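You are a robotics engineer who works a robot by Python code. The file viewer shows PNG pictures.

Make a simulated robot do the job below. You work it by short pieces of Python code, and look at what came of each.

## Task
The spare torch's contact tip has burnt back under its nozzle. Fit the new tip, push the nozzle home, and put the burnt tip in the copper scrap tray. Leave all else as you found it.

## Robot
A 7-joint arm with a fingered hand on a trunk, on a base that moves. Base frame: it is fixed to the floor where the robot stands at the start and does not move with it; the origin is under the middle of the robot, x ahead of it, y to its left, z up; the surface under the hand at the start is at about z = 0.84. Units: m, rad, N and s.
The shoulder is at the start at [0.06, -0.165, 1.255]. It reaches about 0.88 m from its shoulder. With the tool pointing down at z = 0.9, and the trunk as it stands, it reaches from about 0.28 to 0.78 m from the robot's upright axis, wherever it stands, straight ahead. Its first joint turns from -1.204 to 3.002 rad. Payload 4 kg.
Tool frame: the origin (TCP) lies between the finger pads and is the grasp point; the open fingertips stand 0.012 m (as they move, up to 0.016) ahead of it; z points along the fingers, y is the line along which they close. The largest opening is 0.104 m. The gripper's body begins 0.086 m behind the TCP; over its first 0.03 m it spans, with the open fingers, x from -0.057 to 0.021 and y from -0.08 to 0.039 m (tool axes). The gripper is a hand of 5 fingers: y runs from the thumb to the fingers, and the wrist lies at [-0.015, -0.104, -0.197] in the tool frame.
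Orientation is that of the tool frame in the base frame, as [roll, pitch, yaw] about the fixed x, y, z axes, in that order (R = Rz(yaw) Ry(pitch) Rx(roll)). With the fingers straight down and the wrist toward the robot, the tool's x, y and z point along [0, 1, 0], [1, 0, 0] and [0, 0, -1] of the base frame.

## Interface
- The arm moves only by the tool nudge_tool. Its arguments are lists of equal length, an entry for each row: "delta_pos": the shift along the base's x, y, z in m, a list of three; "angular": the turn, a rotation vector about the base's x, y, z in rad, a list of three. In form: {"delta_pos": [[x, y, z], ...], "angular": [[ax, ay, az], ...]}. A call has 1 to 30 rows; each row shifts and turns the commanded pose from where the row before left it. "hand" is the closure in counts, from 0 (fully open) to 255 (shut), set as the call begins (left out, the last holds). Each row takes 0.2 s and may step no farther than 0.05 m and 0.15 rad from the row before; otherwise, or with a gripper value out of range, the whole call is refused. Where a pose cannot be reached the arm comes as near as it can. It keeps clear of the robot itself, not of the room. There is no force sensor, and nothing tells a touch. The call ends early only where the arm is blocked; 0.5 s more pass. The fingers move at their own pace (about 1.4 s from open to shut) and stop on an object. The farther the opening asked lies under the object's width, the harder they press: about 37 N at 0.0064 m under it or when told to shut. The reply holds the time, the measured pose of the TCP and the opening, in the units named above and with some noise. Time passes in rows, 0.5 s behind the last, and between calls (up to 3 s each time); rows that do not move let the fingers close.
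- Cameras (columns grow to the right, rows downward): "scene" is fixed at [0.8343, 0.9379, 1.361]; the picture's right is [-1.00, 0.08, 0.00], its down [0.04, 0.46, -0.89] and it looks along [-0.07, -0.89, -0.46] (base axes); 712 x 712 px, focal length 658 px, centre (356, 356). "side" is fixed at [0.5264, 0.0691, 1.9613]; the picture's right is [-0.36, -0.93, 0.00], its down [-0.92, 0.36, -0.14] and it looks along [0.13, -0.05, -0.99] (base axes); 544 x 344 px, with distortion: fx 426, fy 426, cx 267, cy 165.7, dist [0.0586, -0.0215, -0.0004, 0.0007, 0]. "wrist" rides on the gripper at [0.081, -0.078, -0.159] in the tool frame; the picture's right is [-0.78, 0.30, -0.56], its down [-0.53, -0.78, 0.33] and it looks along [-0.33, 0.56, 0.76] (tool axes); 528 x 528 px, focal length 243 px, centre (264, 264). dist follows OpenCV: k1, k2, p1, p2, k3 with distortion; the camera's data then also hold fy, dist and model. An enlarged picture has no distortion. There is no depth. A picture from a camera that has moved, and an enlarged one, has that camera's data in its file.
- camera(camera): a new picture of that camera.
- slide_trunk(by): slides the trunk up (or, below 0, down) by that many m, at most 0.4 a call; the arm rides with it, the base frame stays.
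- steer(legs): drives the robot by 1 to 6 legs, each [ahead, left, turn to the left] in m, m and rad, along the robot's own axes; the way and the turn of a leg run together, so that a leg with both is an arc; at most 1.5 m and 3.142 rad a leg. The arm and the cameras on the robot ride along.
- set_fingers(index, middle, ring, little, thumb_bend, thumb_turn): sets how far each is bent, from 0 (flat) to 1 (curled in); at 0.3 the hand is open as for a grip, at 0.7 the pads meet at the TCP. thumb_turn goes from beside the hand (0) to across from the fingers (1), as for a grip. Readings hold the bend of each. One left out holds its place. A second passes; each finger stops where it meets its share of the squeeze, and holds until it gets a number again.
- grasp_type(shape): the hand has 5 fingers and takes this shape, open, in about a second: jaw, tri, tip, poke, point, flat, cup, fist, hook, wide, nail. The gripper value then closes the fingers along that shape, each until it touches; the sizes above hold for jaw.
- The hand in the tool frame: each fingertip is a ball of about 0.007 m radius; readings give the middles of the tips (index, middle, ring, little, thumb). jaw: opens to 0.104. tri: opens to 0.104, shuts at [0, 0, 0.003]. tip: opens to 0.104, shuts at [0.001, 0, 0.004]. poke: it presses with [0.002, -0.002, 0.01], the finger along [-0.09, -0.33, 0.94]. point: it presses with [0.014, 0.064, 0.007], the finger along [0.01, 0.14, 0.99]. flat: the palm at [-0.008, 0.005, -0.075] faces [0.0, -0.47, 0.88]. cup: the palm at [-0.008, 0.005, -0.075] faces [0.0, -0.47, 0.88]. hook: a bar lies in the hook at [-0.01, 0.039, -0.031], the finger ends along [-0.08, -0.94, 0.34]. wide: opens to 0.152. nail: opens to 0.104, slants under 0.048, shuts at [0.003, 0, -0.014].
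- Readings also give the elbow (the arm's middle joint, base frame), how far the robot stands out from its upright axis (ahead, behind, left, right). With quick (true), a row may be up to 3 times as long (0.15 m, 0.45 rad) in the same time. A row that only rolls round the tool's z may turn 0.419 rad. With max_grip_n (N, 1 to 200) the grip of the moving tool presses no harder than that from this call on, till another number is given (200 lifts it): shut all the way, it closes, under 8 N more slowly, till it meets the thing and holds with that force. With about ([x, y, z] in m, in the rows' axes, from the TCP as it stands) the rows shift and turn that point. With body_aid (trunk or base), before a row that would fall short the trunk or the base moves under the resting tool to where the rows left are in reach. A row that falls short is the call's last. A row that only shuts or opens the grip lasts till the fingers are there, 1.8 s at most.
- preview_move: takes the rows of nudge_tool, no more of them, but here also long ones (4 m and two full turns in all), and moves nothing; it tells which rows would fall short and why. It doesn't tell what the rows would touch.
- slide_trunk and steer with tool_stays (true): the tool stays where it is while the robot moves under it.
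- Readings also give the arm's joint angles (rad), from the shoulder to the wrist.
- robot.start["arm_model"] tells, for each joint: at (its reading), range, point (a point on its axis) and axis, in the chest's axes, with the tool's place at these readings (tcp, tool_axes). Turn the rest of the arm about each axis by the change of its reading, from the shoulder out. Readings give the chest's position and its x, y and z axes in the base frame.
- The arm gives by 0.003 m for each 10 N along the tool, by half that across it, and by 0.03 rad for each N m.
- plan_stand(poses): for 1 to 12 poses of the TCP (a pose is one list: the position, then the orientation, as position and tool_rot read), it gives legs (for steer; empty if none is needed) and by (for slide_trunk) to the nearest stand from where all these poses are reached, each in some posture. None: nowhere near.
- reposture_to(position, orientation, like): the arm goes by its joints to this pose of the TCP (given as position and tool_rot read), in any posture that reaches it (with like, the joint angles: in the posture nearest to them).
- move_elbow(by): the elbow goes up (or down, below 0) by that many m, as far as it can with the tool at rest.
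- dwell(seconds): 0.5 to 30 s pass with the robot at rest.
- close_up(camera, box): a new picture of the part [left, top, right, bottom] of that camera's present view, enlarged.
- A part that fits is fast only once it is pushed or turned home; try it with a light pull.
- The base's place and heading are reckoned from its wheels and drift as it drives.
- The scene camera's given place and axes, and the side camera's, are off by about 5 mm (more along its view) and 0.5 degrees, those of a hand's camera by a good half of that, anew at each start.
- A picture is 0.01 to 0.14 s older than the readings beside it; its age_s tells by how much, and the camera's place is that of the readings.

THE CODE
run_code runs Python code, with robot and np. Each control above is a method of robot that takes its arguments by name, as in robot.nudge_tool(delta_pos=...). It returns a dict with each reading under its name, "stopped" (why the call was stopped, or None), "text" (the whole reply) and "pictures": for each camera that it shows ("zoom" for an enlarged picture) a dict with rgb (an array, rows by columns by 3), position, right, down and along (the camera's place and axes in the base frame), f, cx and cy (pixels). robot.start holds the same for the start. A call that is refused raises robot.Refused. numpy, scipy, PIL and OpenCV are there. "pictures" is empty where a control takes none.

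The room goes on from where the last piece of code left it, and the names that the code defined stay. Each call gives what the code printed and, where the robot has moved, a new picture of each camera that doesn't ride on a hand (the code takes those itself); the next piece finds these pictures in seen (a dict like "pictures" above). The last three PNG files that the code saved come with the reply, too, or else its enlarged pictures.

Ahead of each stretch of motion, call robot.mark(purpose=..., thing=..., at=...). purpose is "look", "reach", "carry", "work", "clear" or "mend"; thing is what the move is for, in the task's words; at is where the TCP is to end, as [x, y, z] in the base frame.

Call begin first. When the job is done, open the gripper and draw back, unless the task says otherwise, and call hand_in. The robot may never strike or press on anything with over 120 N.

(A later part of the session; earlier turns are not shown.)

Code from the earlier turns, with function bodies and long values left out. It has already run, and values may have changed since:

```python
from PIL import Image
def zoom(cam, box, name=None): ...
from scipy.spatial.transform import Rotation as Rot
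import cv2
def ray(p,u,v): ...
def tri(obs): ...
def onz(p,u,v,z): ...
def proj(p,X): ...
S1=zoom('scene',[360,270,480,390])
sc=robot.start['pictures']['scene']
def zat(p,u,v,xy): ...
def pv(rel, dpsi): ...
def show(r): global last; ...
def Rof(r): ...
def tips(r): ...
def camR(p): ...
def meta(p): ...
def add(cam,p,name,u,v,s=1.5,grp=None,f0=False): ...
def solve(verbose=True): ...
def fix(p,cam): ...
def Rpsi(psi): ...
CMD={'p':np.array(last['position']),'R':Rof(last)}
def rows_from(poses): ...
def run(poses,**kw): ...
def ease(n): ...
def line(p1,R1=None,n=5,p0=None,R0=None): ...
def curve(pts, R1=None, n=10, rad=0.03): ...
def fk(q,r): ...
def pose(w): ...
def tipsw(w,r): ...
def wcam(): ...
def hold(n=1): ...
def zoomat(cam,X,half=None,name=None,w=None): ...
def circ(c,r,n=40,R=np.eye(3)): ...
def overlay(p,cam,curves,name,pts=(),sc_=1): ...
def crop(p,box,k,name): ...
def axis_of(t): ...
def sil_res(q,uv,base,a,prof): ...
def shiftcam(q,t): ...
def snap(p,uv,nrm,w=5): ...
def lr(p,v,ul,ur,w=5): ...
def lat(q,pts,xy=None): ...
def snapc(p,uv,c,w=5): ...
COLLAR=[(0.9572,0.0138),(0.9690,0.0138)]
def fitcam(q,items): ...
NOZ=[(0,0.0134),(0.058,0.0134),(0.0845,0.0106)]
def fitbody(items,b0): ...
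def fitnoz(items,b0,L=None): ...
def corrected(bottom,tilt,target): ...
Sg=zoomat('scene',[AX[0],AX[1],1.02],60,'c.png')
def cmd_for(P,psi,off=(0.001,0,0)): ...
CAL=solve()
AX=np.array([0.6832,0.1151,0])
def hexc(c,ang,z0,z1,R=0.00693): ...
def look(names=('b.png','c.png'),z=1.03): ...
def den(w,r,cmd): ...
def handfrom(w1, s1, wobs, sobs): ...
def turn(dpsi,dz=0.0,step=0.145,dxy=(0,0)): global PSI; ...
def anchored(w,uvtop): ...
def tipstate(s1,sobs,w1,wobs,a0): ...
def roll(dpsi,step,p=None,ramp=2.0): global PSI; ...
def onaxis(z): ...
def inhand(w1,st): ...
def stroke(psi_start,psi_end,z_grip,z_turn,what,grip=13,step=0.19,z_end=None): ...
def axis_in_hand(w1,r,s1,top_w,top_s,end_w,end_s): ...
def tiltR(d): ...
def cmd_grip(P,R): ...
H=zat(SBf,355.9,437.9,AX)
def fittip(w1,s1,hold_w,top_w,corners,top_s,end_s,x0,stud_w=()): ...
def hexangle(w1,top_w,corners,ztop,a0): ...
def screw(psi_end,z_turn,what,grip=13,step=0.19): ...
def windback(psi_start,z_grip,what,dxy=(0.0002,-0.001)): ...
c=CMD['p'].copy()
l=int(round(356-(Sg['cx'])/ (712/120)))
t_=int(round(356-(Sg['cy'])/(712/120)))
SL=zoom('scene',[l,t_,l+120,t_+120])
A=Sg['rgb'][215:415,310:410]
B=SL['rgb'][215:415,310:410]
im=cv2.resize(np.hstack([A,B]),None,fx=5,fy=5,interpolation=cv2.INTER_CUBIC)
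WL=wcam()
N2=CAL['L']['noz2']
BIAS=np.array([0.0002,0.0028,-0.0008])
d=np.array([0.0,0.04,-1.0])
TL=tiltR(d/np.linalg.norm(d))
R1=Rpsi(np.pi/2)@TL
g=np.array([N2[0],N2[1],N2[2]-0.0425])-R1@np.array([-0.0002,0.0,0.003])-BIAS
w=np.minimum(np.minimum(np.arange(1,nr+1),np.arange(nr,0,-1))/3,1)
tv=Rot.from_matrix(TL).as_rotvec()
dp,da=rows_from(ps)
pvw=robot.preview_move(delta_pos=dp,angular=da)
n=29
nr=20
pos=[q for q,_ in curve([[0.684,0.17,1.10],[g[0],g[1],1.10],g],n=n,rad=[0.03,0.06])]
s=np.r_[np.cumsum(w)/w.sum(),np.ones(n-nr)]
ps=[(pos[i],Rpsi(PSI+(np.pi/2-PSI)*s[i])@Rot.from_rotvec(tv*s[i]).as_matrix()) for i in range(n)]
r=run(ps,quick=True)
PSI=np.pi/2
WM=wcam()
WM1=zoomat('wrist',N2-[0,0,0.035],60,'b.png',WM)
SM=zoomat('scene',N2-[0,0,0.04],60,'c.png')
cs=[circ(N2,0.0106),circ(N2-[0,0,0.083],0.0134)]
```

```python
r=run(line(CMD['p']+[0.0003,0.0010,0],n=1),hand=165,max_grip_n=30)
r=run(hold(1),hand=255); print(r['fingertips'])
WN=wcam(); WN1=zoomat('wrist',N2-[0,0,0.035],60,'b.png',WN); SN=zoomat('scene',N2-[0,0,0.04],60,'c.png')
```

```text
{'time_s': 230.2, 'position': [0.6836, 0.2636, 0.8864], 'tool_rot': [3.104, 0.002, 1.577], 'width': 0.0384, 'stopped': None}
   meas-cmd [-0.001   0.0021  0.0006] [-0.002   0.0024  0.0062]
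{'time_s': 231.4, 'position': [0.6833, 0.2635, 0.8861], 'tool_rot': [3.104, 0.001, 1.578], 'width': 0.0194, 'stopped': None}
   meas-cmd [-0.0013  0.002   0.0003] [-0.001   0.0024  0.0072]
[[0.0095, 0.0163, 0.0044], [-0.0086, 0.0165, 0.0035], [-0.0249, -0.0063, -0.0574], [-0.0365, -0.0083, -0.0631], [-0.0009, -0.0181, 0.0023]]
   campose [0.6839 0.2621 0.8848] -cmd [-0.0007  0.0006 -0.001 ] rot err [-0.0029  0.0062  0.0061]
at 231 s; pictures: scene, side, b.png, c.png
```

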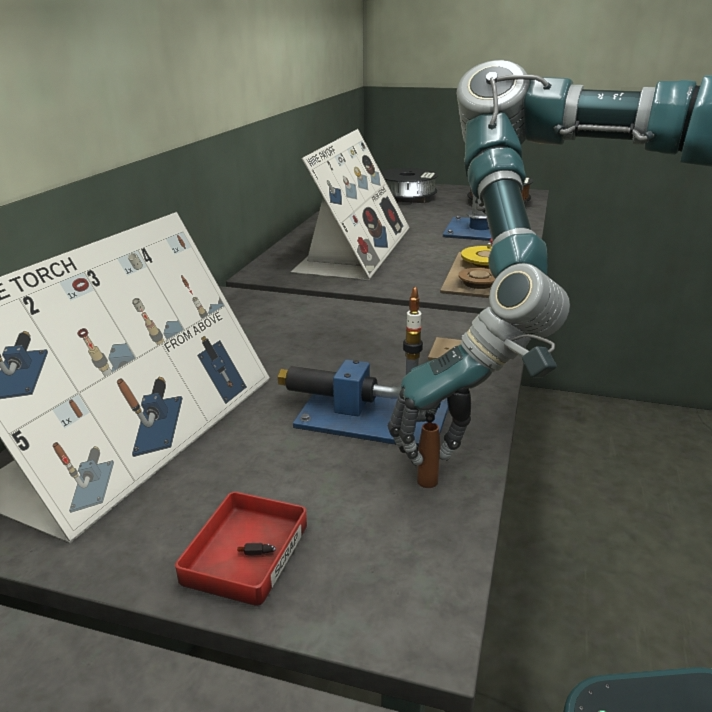

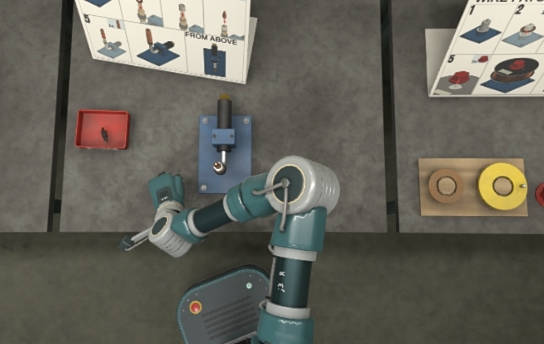

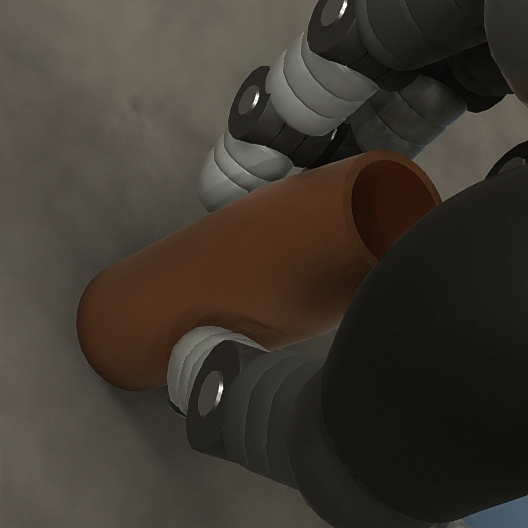

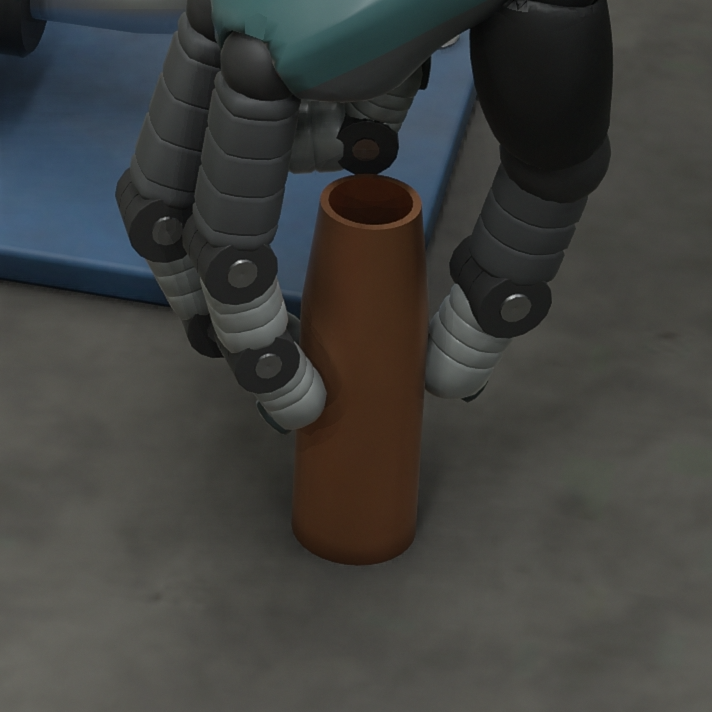

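```python
c=CMD['p'].copy()
tgt=c+np.array([H[0]-0.6842,H[1]-0.2631,1.058-0.8415])+[0,-0.0005,0]
robot.mark(purpose='carry',thing='nozzle: onto the torch',at=[0.6832,0.1151,1.015])
ps=curve([[c[0],c[1],1.125],[tgt[0],tgt[1],1.125],tgt],n=17,rad=[0.075,0.02])
r=run(ps); print(r['fingertips'])
WO=wcam()
WO2=zoomat('wrist',[AX[0],AX[1],1.03],44,'a.png',WO); WO3=zoomat('wrist',CMD['p']+[0,0,0.02],44,'b.png',WO); SO=zoomat('scene',[AX[0],AX[1],1.085],60,'c.png')
```

```text
{'time_s': 235.3, 'position': [0.6847, 0.1172, 1.1016], 'tool_rot': [3.104, 0.001, 1.578], 'width': 0.0154, 'stopped': None}
   meas-cmd [ 0.001   0.0042 -0.0007] [-0.001   0.0024  0.0072]
[[0.0081, 0.0146, 0.0034], [-0.0086, 0.0165, 0.0035], [-0.0253, -0.004, -0.0663], [-0.0365, -0.0054, -0.0719], [-0.0052, -0.0163, 0.002]]
   campose [0.6851 0.1166 1.1022] -cmd [ 0.0014  0.0037 -0.0001] rot err [-0.0021  0.0073  0.0054]
at 235 s; pictures: scene, side, a.png, b.png, c.png
```

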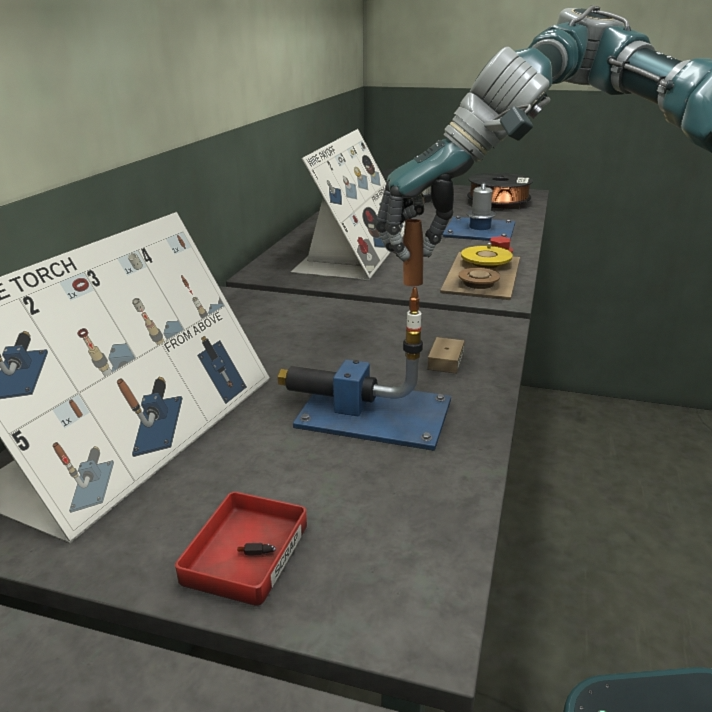

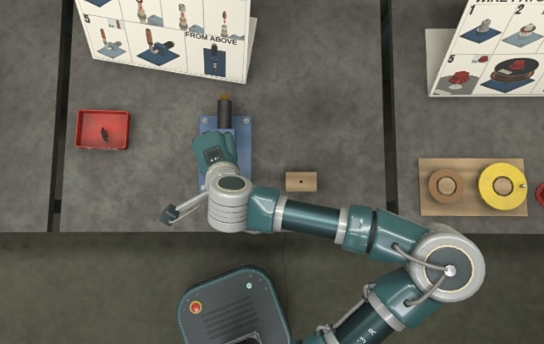

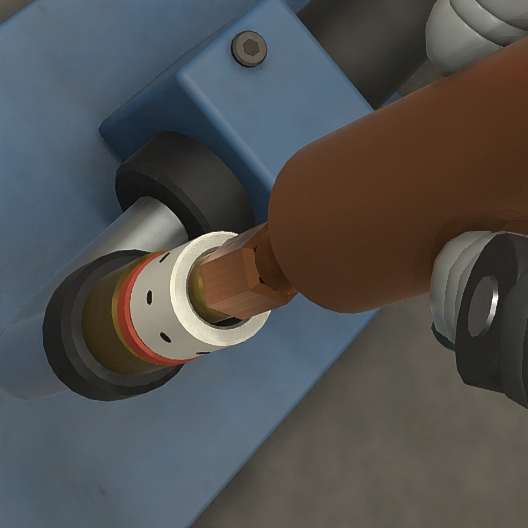

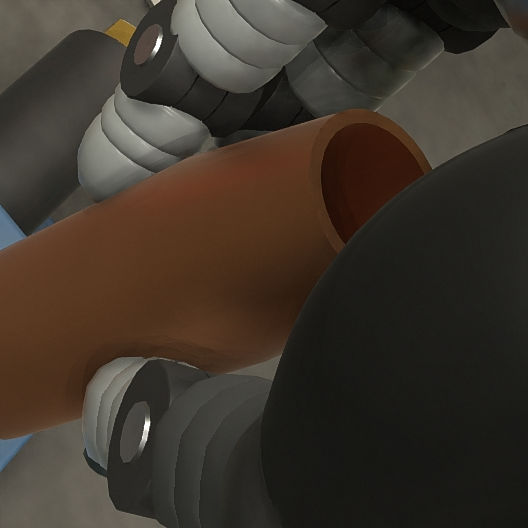

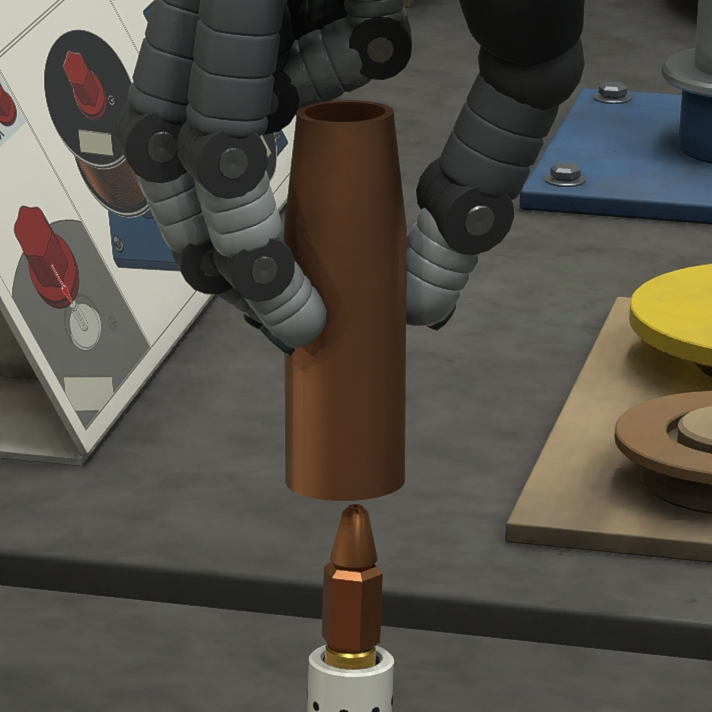

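```python
AX=np.array([H[0],H[1],0])
q2=fix(WO2,'wrist'); q3=fix(WO3,'wrist'); SOf=fix(SO,'scene')
colp=[snapc(WO2,u,(115,325)) for u in [(42,325),(54,283),(86,256),(54,368),(80,394),(115,400),(150,389)]]
brp=[snapc(WO2,u,(135,316),4) for u in [(82,318),(90,288),(92,352),(113,371)]]
tO=fitcam(q2,[(colp,COLLAR),(brp,[(0.9704,0.01045)])])
print(proj(shiftcam(q2,tO),CAL['L']['scrL']))
items=[(SOf,lr(SO,470,286,405)+lr(SO,390,286,406)+lr(SO,130,295,396)+[snap(SO,(346,500),(0,1),3),snap(SO,(346,101),(0,1),3)],NOZ),
 (shiftcam(q2,tO),[snapc(WO2,u,(345,225)) for u in [(268,210),(279,173),(274,257),(299,293),(340,312)]]+[snap(WO2,u,(0.4,1)) for u in [(400,99),(330,134),(400,302)]],NOZ),
 (shiftcam(q3,tO),[snapc(WO3,u,(372,187)) for u in [(360,109),(400,124),(425,158)]]+[snap(WO3,(250,140),(0.2,1)),snap(WO3,(255,364),(0.2,1))],NOZ)]
x=fitnoz(items,[AX[0],AX[1],1.06]); print(x, x[:2]-AX[:2])
a=axis_of(x[3:5]); Ra=Rot.align_vectors([a],[[0,0,1]])[0].as_matrix()
cs=[circ(x[:3]+a*s,r_,R=Ra) for s,r_ in [(0,0.0134),(x[5]-0.0265,0.0134),(x[5],0.0106)]]+[circ(AX+[0,0,0.9704],0.01045),circ(AX+[0,0,0.969],0.0138),circ(AX+[0,0,1.0128],0.0097)]
overlay(shiftcam(q2,tO),None,cs,'a.png'); overlay(shiftcam(q3,tO),None,cs,'b.png')
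```

```text
camshift [ 0.0012 -0.0017 -0.003 ] [-1.0157 -0.8442  5.5818 -0.1591  0.4872  1.4622  0.9675 -0.6149 -0.7106  0.5175  1.0377  0.7946 -1.1255 -1.982 ]
[249.2471  44.1753]
res [ 1.2 -0.9  0.7 -0.5  0.7 -1.7 -0.5  0.6  0.6  0.1  1.2  1.   1.  -0.1 -0.6 -0.2 -0.5 -2.3 -3.5  0.4 -0.8  0. ]
[ 0.6856  0.1149  1.0562  0.0251 -0.038   0.0834] [ 0.0024 -0.0002]
at 235 s; pictures: a.png, b.png
```

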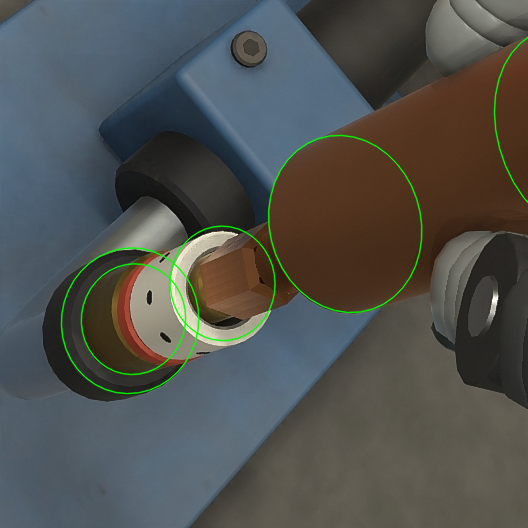

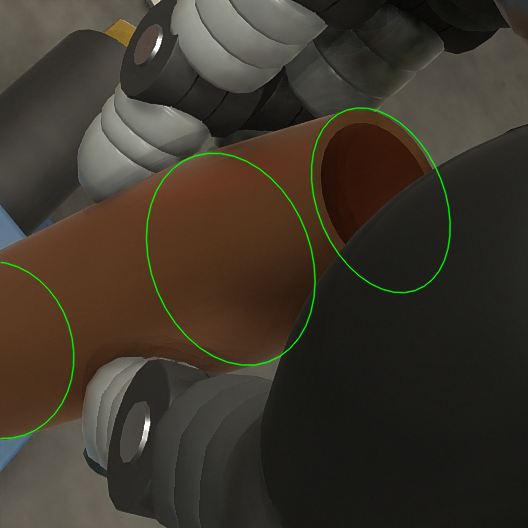

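```python
dfp=[snapc(WO2,u,(220,290),3) for u in [(222,231),(240,342),(262,325),(270,308)]]
tO=fitcam(q2,[(colp[:2]+colp[3:],COLLAR),(brp,[(0.9704,0.01045)]),(dfp,[(0.994,0.0097),(1.0123,0.0097)])])
items=[items[0],(shiftcam(q2,tO),)+items[1][1:],(shiftcam(q3,tO),)+items[2][1:]]
x=fitnoz(items,[AX[0],AX[1],1.06]); print(x, x[:2]-AX[:2])
a=axis_of(x[3:5]); Ra=Rot.align_vectors([a],[[0,0,1]])[0].as_matrix()
cs=[circ(x[:3]+a*s,r_,R=Ra) for s,r_ in [(0,0.0134),(x[5]-0.0265,0.0134),(x[5],0.0106)]]+[circ(AX+[0,0,0.9704],0.01045),circ(AX+[0,0,0.969],0.0138),circ(AX+[0,0,1.0123],0.0097)]
overlay(shiftcam(q2,tO),None,cs,'a.png')
```

```text
camshift [ 0.0011 -0.0009 -0.0014] [ 0.2312  1.4486 -0.3676 -0.7952 -0.3996 -0.9543  0.3503  1.3257 -0.0139 -0.4834 -1.003   2.086   2.2076 -0.1632  0.7194 -0.628  -0.9112]
res [ 0.4 -0.2 -0.4  0.5 -1.4  0.3 -0.  -0.5 -0.2 -0.1  0.2 -0.   0.4  0.1 -0.  -0.2  0.1  1.   1.4  0.2  0.3  0. ]
[ 0.6858  0.1152  1.0564  0.0292 -0.036   0.0834] [0.0026 0.0001]
at 235 s; pictures: a.png
```

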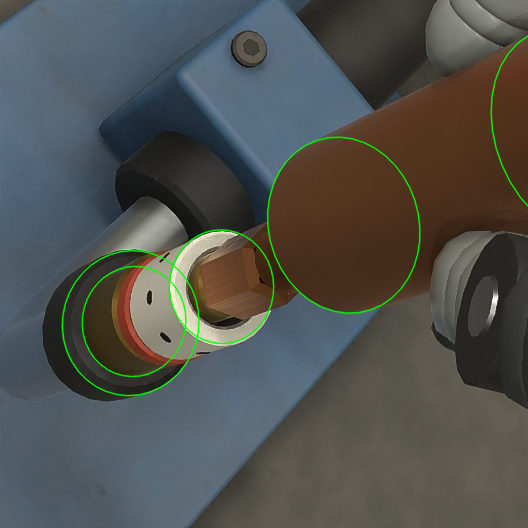

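```python
BIAS=np.array([0.0012,0.0035,-0.0008])
p1,R1=corrected(x[:3],x[3:5],[AX[0],AX[1],1.049]); print(p1-CMD['p'])
ps=line(p1,R1,n=2); ps+=line(p1+[0,0,-0.031],R1,n=5,p0=p1,R0=R1)
r=run(ps); print(r['fingertips'])
WP=wcam()
WP2=zoomat('wrist',[AX[0],AX[1],1.01],44,'a.png',WP); WP3=zoomat('wrist',CMD['p']+[0,0,0.02],44,'b.png',WP); SP=zoomat('scene',[AX[0],AX[1],1.04],60,'c.png')
```

```text
[-0.0039  0.0015 -0.0075]
{'time_s': 237.1, 'position': [0.6803, 0.118, 1.0641], 'tool_rot': [3.075, 0.037, 1.577], 'width': 0.0155, 'stopped': None}
   meas-cmd [0.0005 0.0035 0.0004] [-0.001   0.0026  0.0066]
[[0.0089, 0.015, 0.0038], [-0.0103, 0.0153, 0.0035], [-0.0253, -0.004, -0.0663], [-0.0365, -0.0054, -0.0719], [0.0003, -0.0165, 0.0032]]
   campose [0.6792 0.117  1.0636] -cmd [-0.0006  0.0025 -0.0001] rot err [0.0016 0.0061 0.0051]
at 237 s; pictures: scene, side, a.png, b.png, c.png
```

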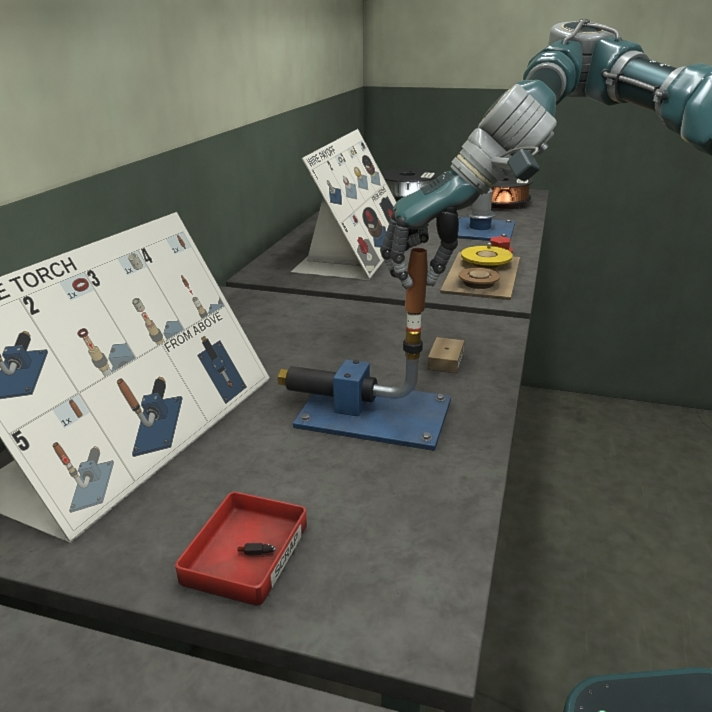

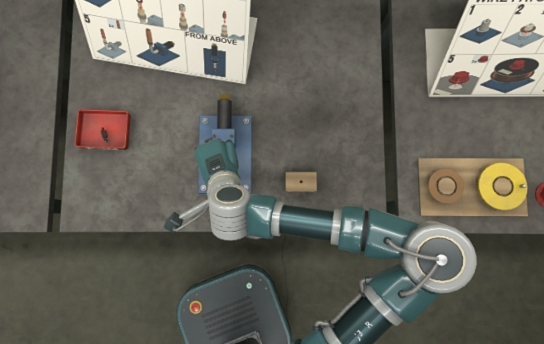

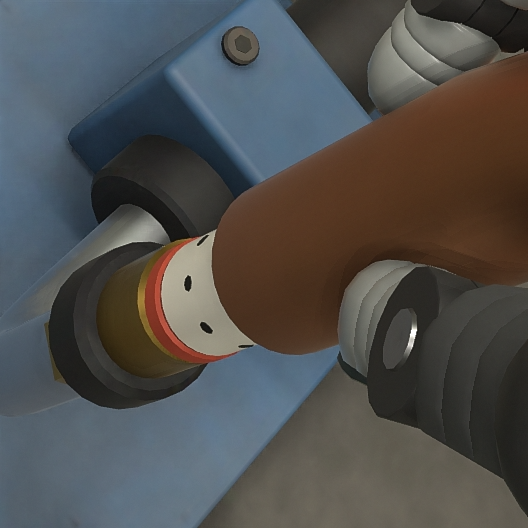

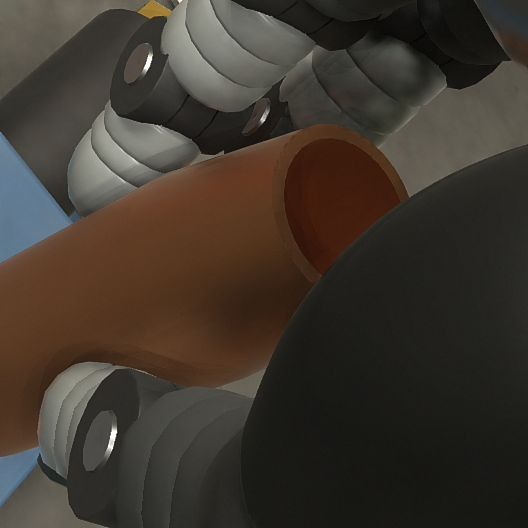

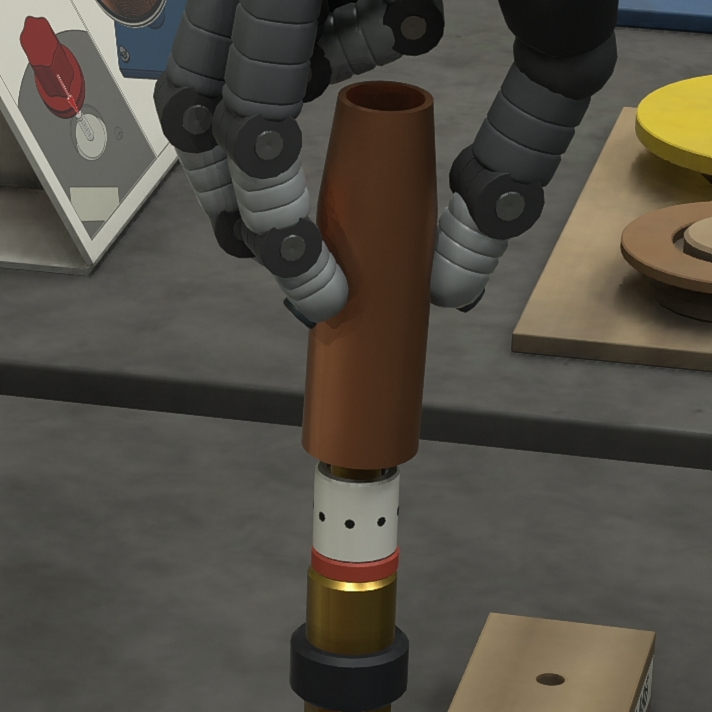

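```python
q2=fix(WP2,'wrist'); q3=fix(WP3,'wrist'); SPf=fix(SP,'scene')
colp=[snapc(WP2,u,(130,325),4) for u in [(49,326),(62,280),(62,372),(90,401),(130,408),(170,397)]]
brp=[snapc(WP2,u,(155,316),4) for u in [(97,318),(106,284),(108,354),(132,375)]]
tP=fitcam(q2,[(colp,COLLAR),(brp,[(0.9704,0.01045)])])
print(proj(shiftcam(q2,tP),CAL['L']['scrL']))
items=[(SPf,lr(SP,430,303,420)+lr(SP,360,308,426)+lr(SP,110,336,434)+[snap(SP,(360,469),(0,1),3),snap(SP,(386,81),(0,1),3)],NOZ),
 (shiftcam(q2,tP),[snapc(WP2,u,(290,265)) for u in [(212,255),(222,214),(219,298),(246,336),(290,354)]]+[snap(WP2,u,(0.4,1)) for u in [(340,137),(280,171),(325,349)]],NOZ),
 (shiftcam(q3,tP),[snapc(WP3,u,(342,205)) for u in [(330,124),(372,140),(400,178)]]+[snap(WP3,(250,146),(0.2,1)),snap(WP3,(240,379),(0.2,1))],NOZ)]
x=fitnoz(items,[AX[0],AX[1],1.02]); print(x, x[:2]-AX[:2])
a=axis_of(x[3:5]); Ra=Rot.align_vectors([a],[[0,0,1]])[0].as_matrix()
cs=[circ(x[:3]+a*s,r_,R=Ra) for s,r_ in [(0,0.0134),(x[5]-0.0265,0.0134),(x[5],0.0106)]]+[circ(AX+[0,0,0.9704],0.01045),circ(AX+[0,0,0.969],0.0138),circ(AX+[0,0,0.9937],0.0097)]
overlay(shiftcam(q2,tP),None,cs,'a.png')
print(lat(SPf,lr(SP,500,314,399,4)),lat(SPf,lr(SP,600,307,396,4)))
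```

```text
camshift [ 0.0012 -0.0006  0.0006] [ 0.2737  0.0185 -0.6801 -0.5098  0.1617  0.4133  0.3937  0.0689  0.2081  0.2968  0.7831 -0.383   0.3768]
[240.4448  43.838 ]
res [-0.1  0.4 -0.7  0.8 -1.8  0.5  0.4 -0.9 -0.6  0.1 -0.7 -0.6  0.   0.1  0.5  0.1  0.4  2.1  2.7 -0.3  0.8  0.1]
[ 0.6825  0.1146  1.0188 -0.0252  0.0391  0.0837] [-0.0008 -0.0005]
('lat -0.38 mm  dia 19.54  z 1.0050', array([ 0.9838, -0.1792])) ('lat -0.07 mm  dia 20.73  z 0.9794', array([ 0.9838, -0.1792]))
at 237 s; pictures: a.png
```

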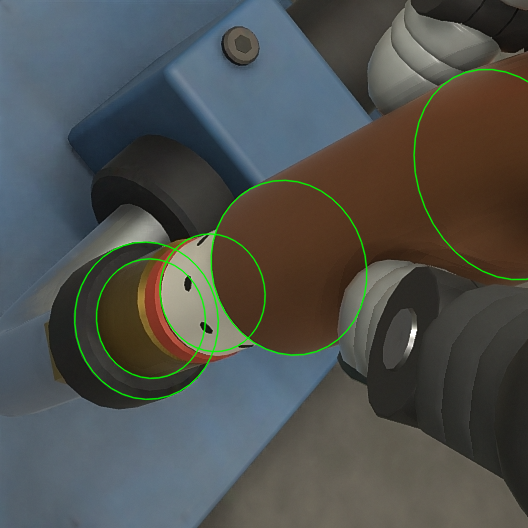

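```python
p1,R1=corrected(x[:3],x[3:5]*0.85,[AX[0]-0.0002,AX[1],1.0165]); print(p1-CMD['p'])
ps=line(p1,R1,n=2); ps+=line(p1+[0,0,-0.010],R1,n=3,p0=p1,R0=R1)
r=run(ps); print(r['fingertips'])
WQ=wcam()
WQ2=zoomat('wrist',[AX[0],AX[1],1.00],44,'a.png',WQ); WQ3=zoomat('wrist',CMD['p']+[0,0,0.02],44,'b.png',WQ); SQ=zoomat('scene',[AX[0],AX[1],1.03],60,'c.png')
```

```text
[ 0.0015 -0.0009 -0.0022]
{'time_s': 238.5, 'position': [0.6806, 0.1165, 1.0516], 'tool_rot': [3.092, 0.007, 1.578], 'width': 0.0155, 'stopped': None}
   meas-cmd [-0.0007  0.003   0.0001] [-0.0042 -0.0018  0.0073]
[[0.0089, 0.015, 0.0038], [-0.0103, 0.0153, 0.0035], [-0.0253, -0.004, -0.0663], [-0.0365, -0.0054, -0.0719], [0.0003, -0.0165, 0.0032]]
   campose [0.6812 0.1158 1.0517] -cmd [-0.0001  0.0023  0.0002] rot err [-0.0046  0.0009  0.0064]
at 239 s; pictures: scene, side, a.png, b.png, c.png
```

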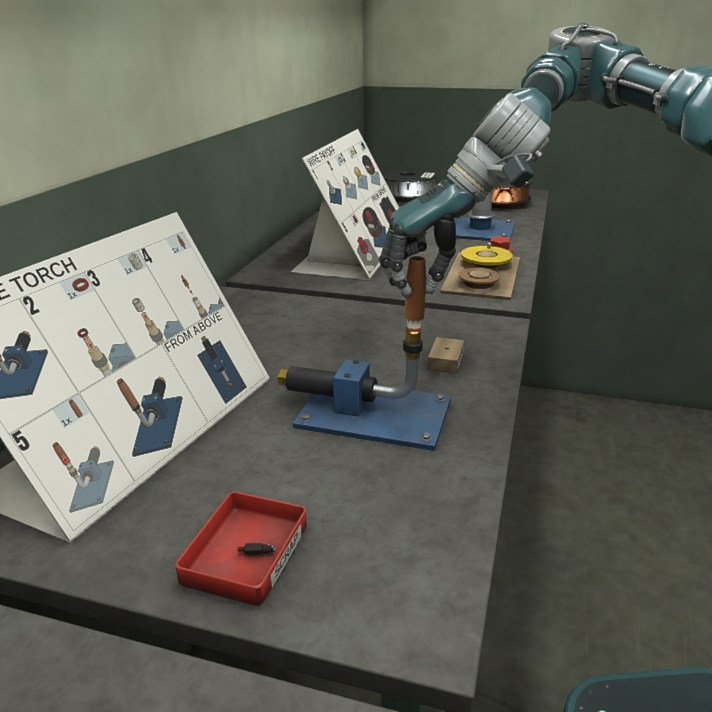

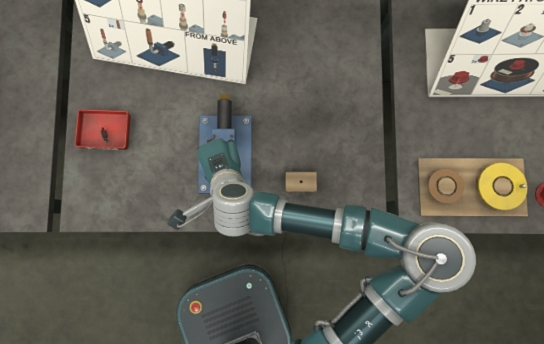

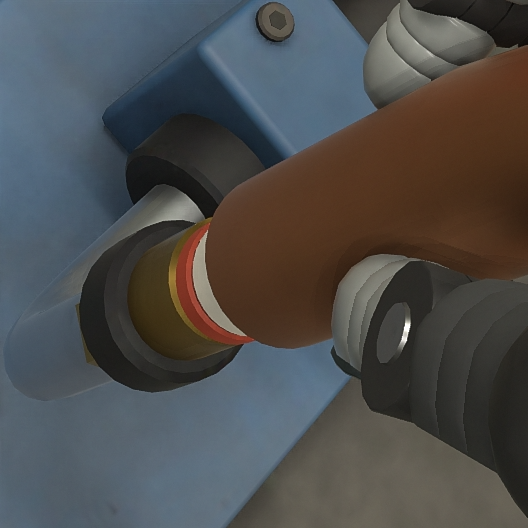

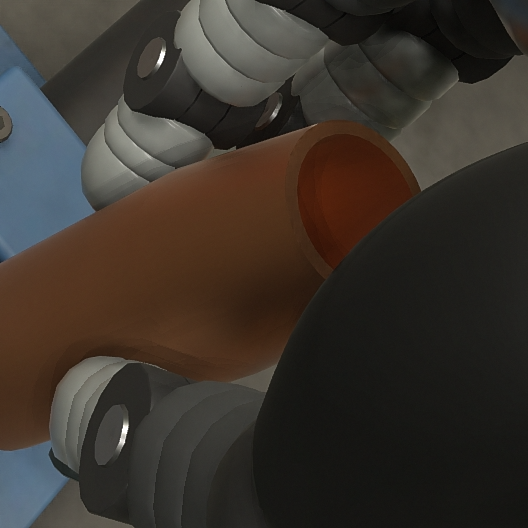

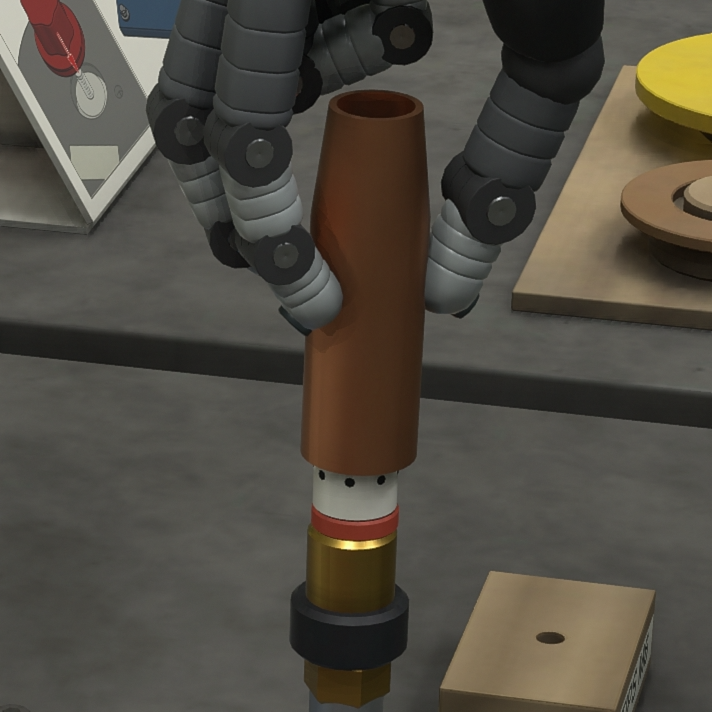

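```python
q2=fix(WQ2,'wrist'); q3=fix(WQ3,'wrist'); SQf=fix(SQ,'scene')
colp=[snapc(WQ2,u,(160,308),4) for u in [(80,308),(93,261),(93,354),(121,383),(160,392),(203,379)]]
brp=[snapc(WQ2,u,(186,298),4) for u in [(128,298),(137,264),(139,336),(164,357)]]
tQ=fitcam(q2,[(colp,COLLAR),(brp,[(0.9704,0.01045)])])
items=[(SQf,lr(SQ,435,302,418)+lr(SQ,370,304,421)+lr(SQ,120,327,426)+[snap(SQ,(359,475),(0,1),3),snap(SQ,(377,90),(0,1),3)],NOZ),
 (shiftcam(q2,tQ),[snapc(WQ2,u,(285,258)) for u in [(206,250),(216,208),(213,292),(240,330),(285,348)]]+[snap(WQ2,u,(0.4,1)) for u in [(340,131),(280,164),(320,343)]],NOZ),
 (shiftcam(q3,tQ),[snapc(WQ3,u,(355,200)) for u in [(343,120),(385,136),(412,173)]]+[snap(WQ3,(260,143),(0.2,1)),snap(WQ3,(250,375),(0.2,1))],NOZ)]
x=fitnoz(items,[AX[0],AX[1],1.006]); print(x, x[:2]-AX[:2])
```

```text
camshift [-0.0001 -0.0004  0.0001] [-0.0766  0.1018 -0.7451 -0.5537  0.3473  0.3227  0.572   0.2009  0.211   0.269  -0.0965 -0.2737  0.0869]
res [-0.1  0.2 -0.6  0.7 -1.8  0.   0.3 -0.5 -0.3  0.  -0.5 -0.4 -0.4  0.2  0.3  0.5 -0.1  0.9  1.2  0.1  0.6  0.1]
[ 0.6824  0.1149  1.0065 -0.0093  0.0052  0.0837] [-0.0008 -0.0001]
at 239 s; pictures: none, as the robot has not moved
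```

```python
robot.mark(purpose='work',thing='nozzle: push it home',at=[0.6832,0.1151,1.014])
p1,R1=corrected(x[:3],x[3:5]*0.8,[AX[0],AX[1],1.002]); print(p1-CMD['p'])
ps=line(p1,R1,n=2); ps+=line(p1+[0,0,0.9712-1.002-0.004],R1,n=9,p0=p1,R0=R1)
r=run(ps); print(r['fingertips'])
WR=wcam(); WR2=zoomat('wrist',[AX[0],AX[1],1.00],60,'b.png',WR)
SR=zoom('scene',[360,270,480,390],'c.png')
def cmp_seat(Snew,name='a.png'):
    A=S1['rgb'][380:540,235:395]; B=Snew['rgb'][380:540,235:395]; C=S1['rgb'][55:125,235:395]; D=Snew['rgb'][55:125,235:395]
    im=cv2.resize(np.vstack([np.hstack([C,D]),np.hstack([A,B])]),None,fx=3,fy=3,interpolation=cv2.INTER_CUBIC); Image.fromarray(np.clip(255*(im/255.)**0.7,0,255).astype(np.uint8)).save(name)
cmp_seat(SR)
```

```text
[ 0.0012 -0.     -0.0045]
{'time_s': 241.0, 'position': [0.6827, 0.1185, 1.0187], 'tool_rot': [3.094, -0.002, 1.579], 'width': 0.0161, 'stopped': None}
   meas-cmd [0.0002 0.005  0.0065] [ 0.0007 -0.0072  0.0083]
[[0.0091, 0.0147, 0.0028], [-0.0113, 0.0139, 0.0033], [-0.0253, -0.004, -0.0663], [-0.0365, -0.0054, -0.0719], [0.0001, -0.0169, 0.003]]
   campose [0.6819 0.1168 1.0189] -cmd [-0.0006  0.0033  0.0067] rot err [ 0.0022 -0.0049  0.0086]
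at 241 s; pictures: scene, side, b.png, c.png, a.png
```

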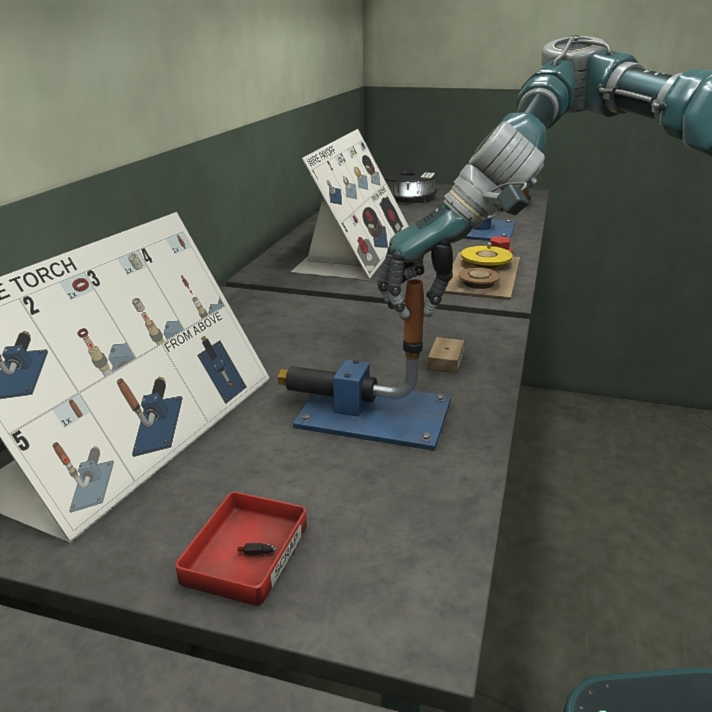

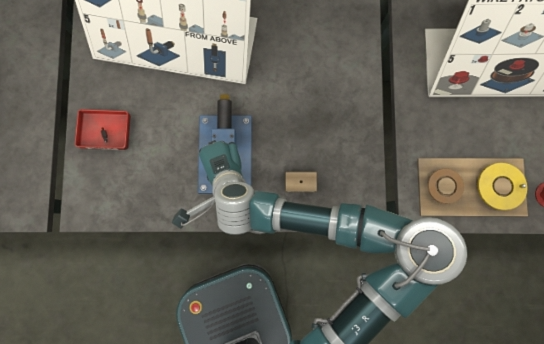

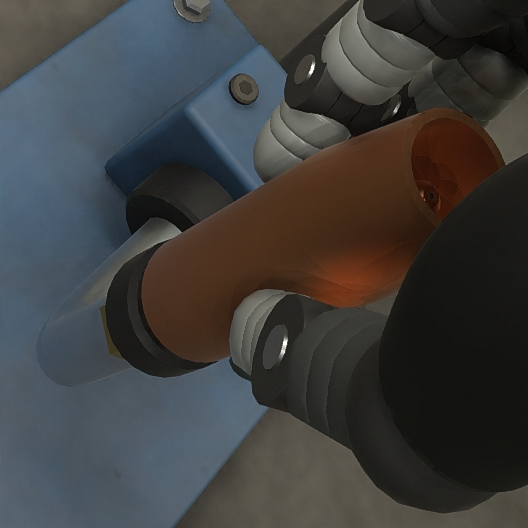

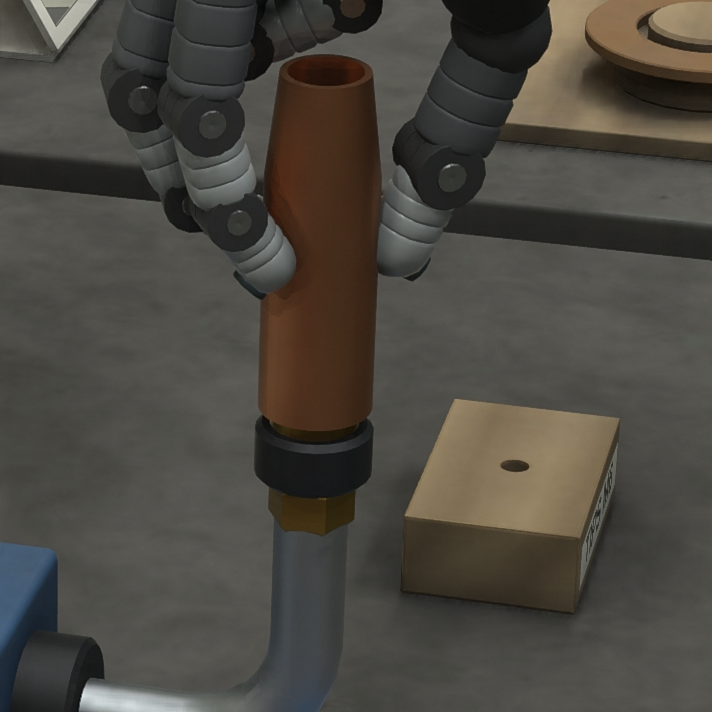

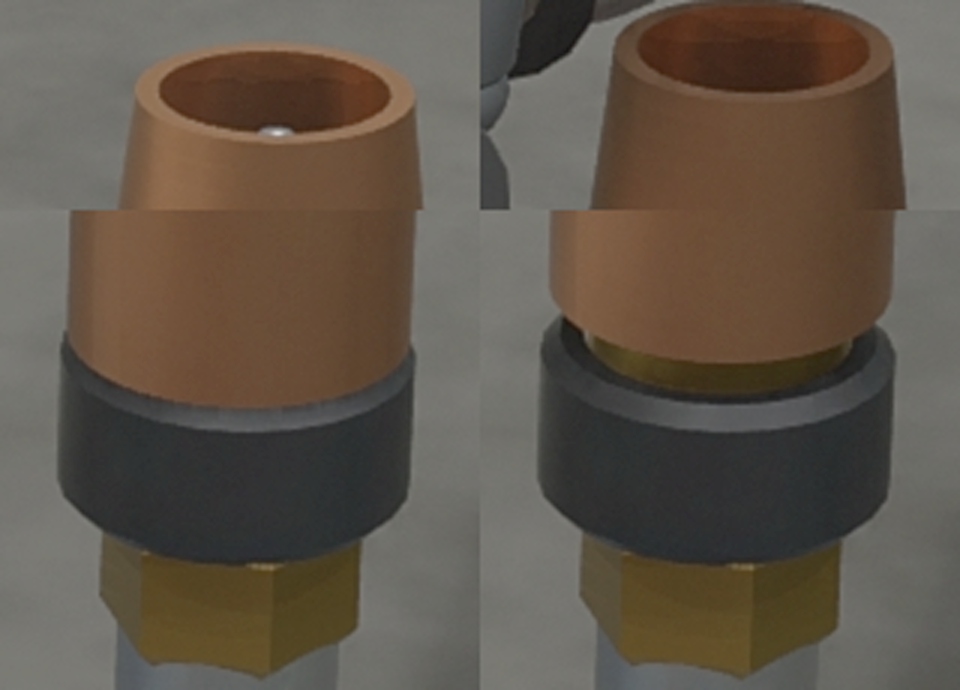

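```python
r=run(line(CMD['p']+[0,-0.0005,-0.007],n=5),hand=255,max_grip_n=200); print(r['fingertips'])
WR=wcam(); WR2=zoomat('wrist',[AX[0],AX[1],1.00],60,'b.png',WR)
SR=zoom('scene',[360,270,480,390],'c.png'); cmp_seat(SR)
```

```text
{'time_s': 242.5, 'position': [0.683, 0.1162, 1.0126], 'tool_rot': [3.089, -0.002, 1.582], 'width': 0.0161, 'stopped': None}
   meas-cmd [0.0005 0.0032 0.0074] [ 0.0008 -0.0122  0.0113]
[[0.0037, 0.0158, 0.0027], [-0.0102, 0.0144, 0.0033], [-0.0253, -0.004, -0.0663], [-0.0365, -0.0054, -0.0719], [-0.0005, -0.018, 0.0023]]
   campose [0.6829 0.1164 1.0133] -cmd [0.0004 0.0034 0.0082] rot err [ 0.0008 -0.0073  0.0122]
at 243 s; pictures: scene, side, b.png, c.png, a.png
```

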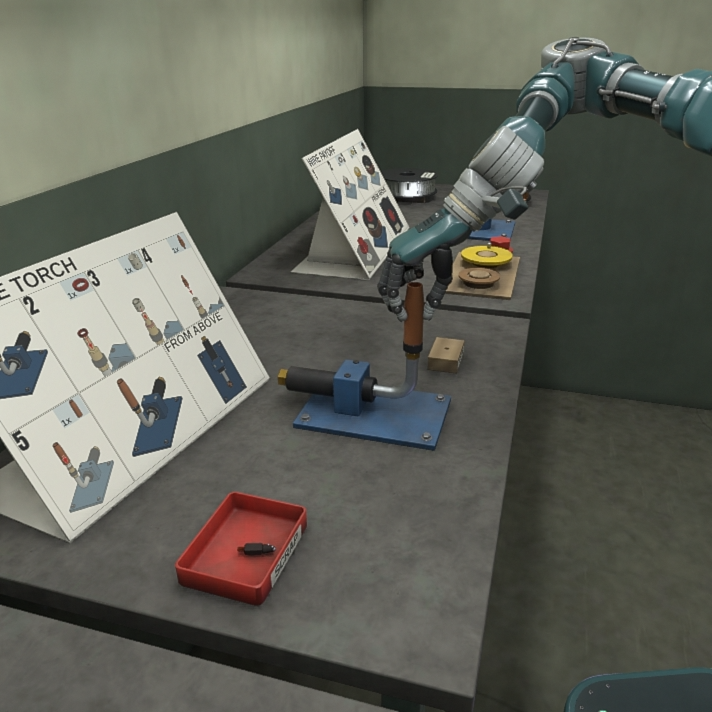

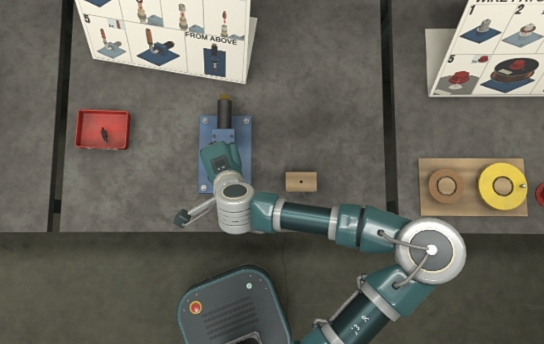

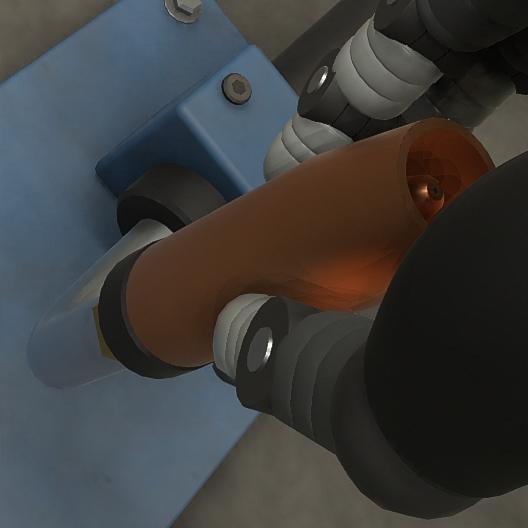

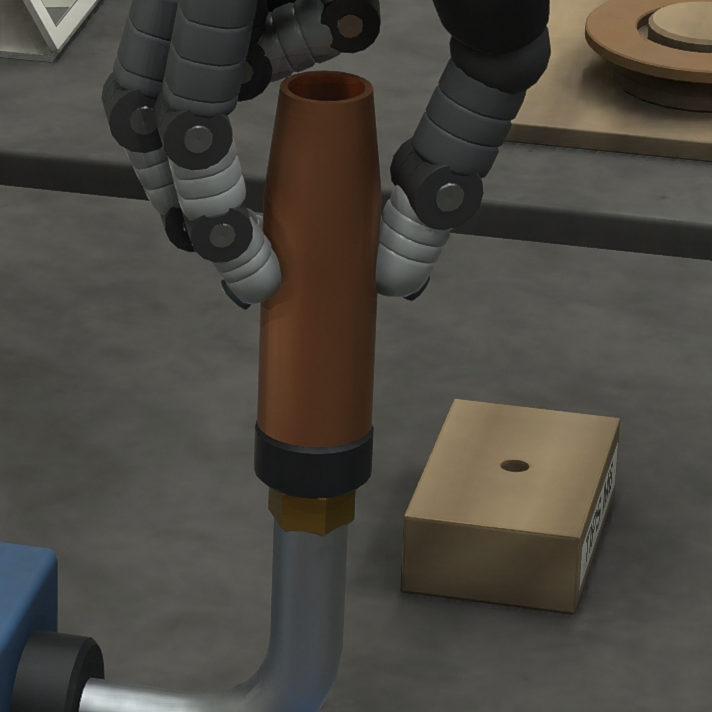

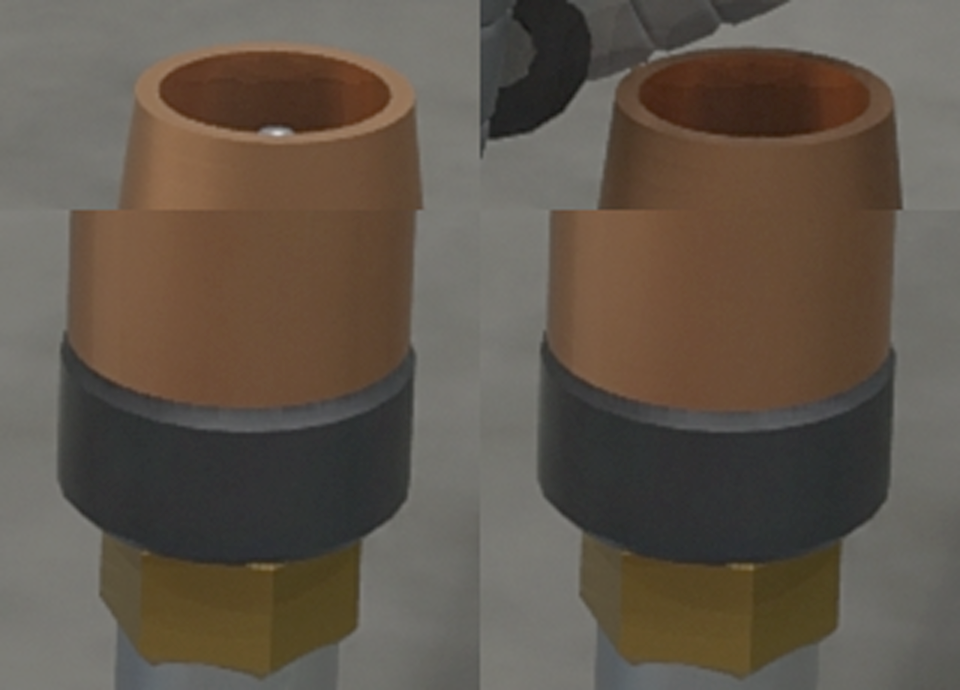

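```python
r=run(line(CMD['p']+[0,0,0.0100],n=4)); print(r['fingertips'])
SR=zoom('scene',[360,270,480,390]); cmp_seat(SR)
```

```text
{'time_s': 243.8, 'position': [0.6825, 0.1174, 1.0156], 'tool_rot': [3.104, -0.004, 1.577], 'width': 0.013, 'stopped': None}
   meas-cmd [0.     0.0044 0.0004] [0.0027 0.0028 0.0063]
[[0.0108, 0.0119, 0.0027], [-0.0106, 0.0152, 0.0044], [-0.0253, -0.004, -0.0663], [-0.0365, -0.0054, -0.0719], [-0.0017, -0.0164, 0.0021]]
at 244 s; pictures: scene, side, a.png
```

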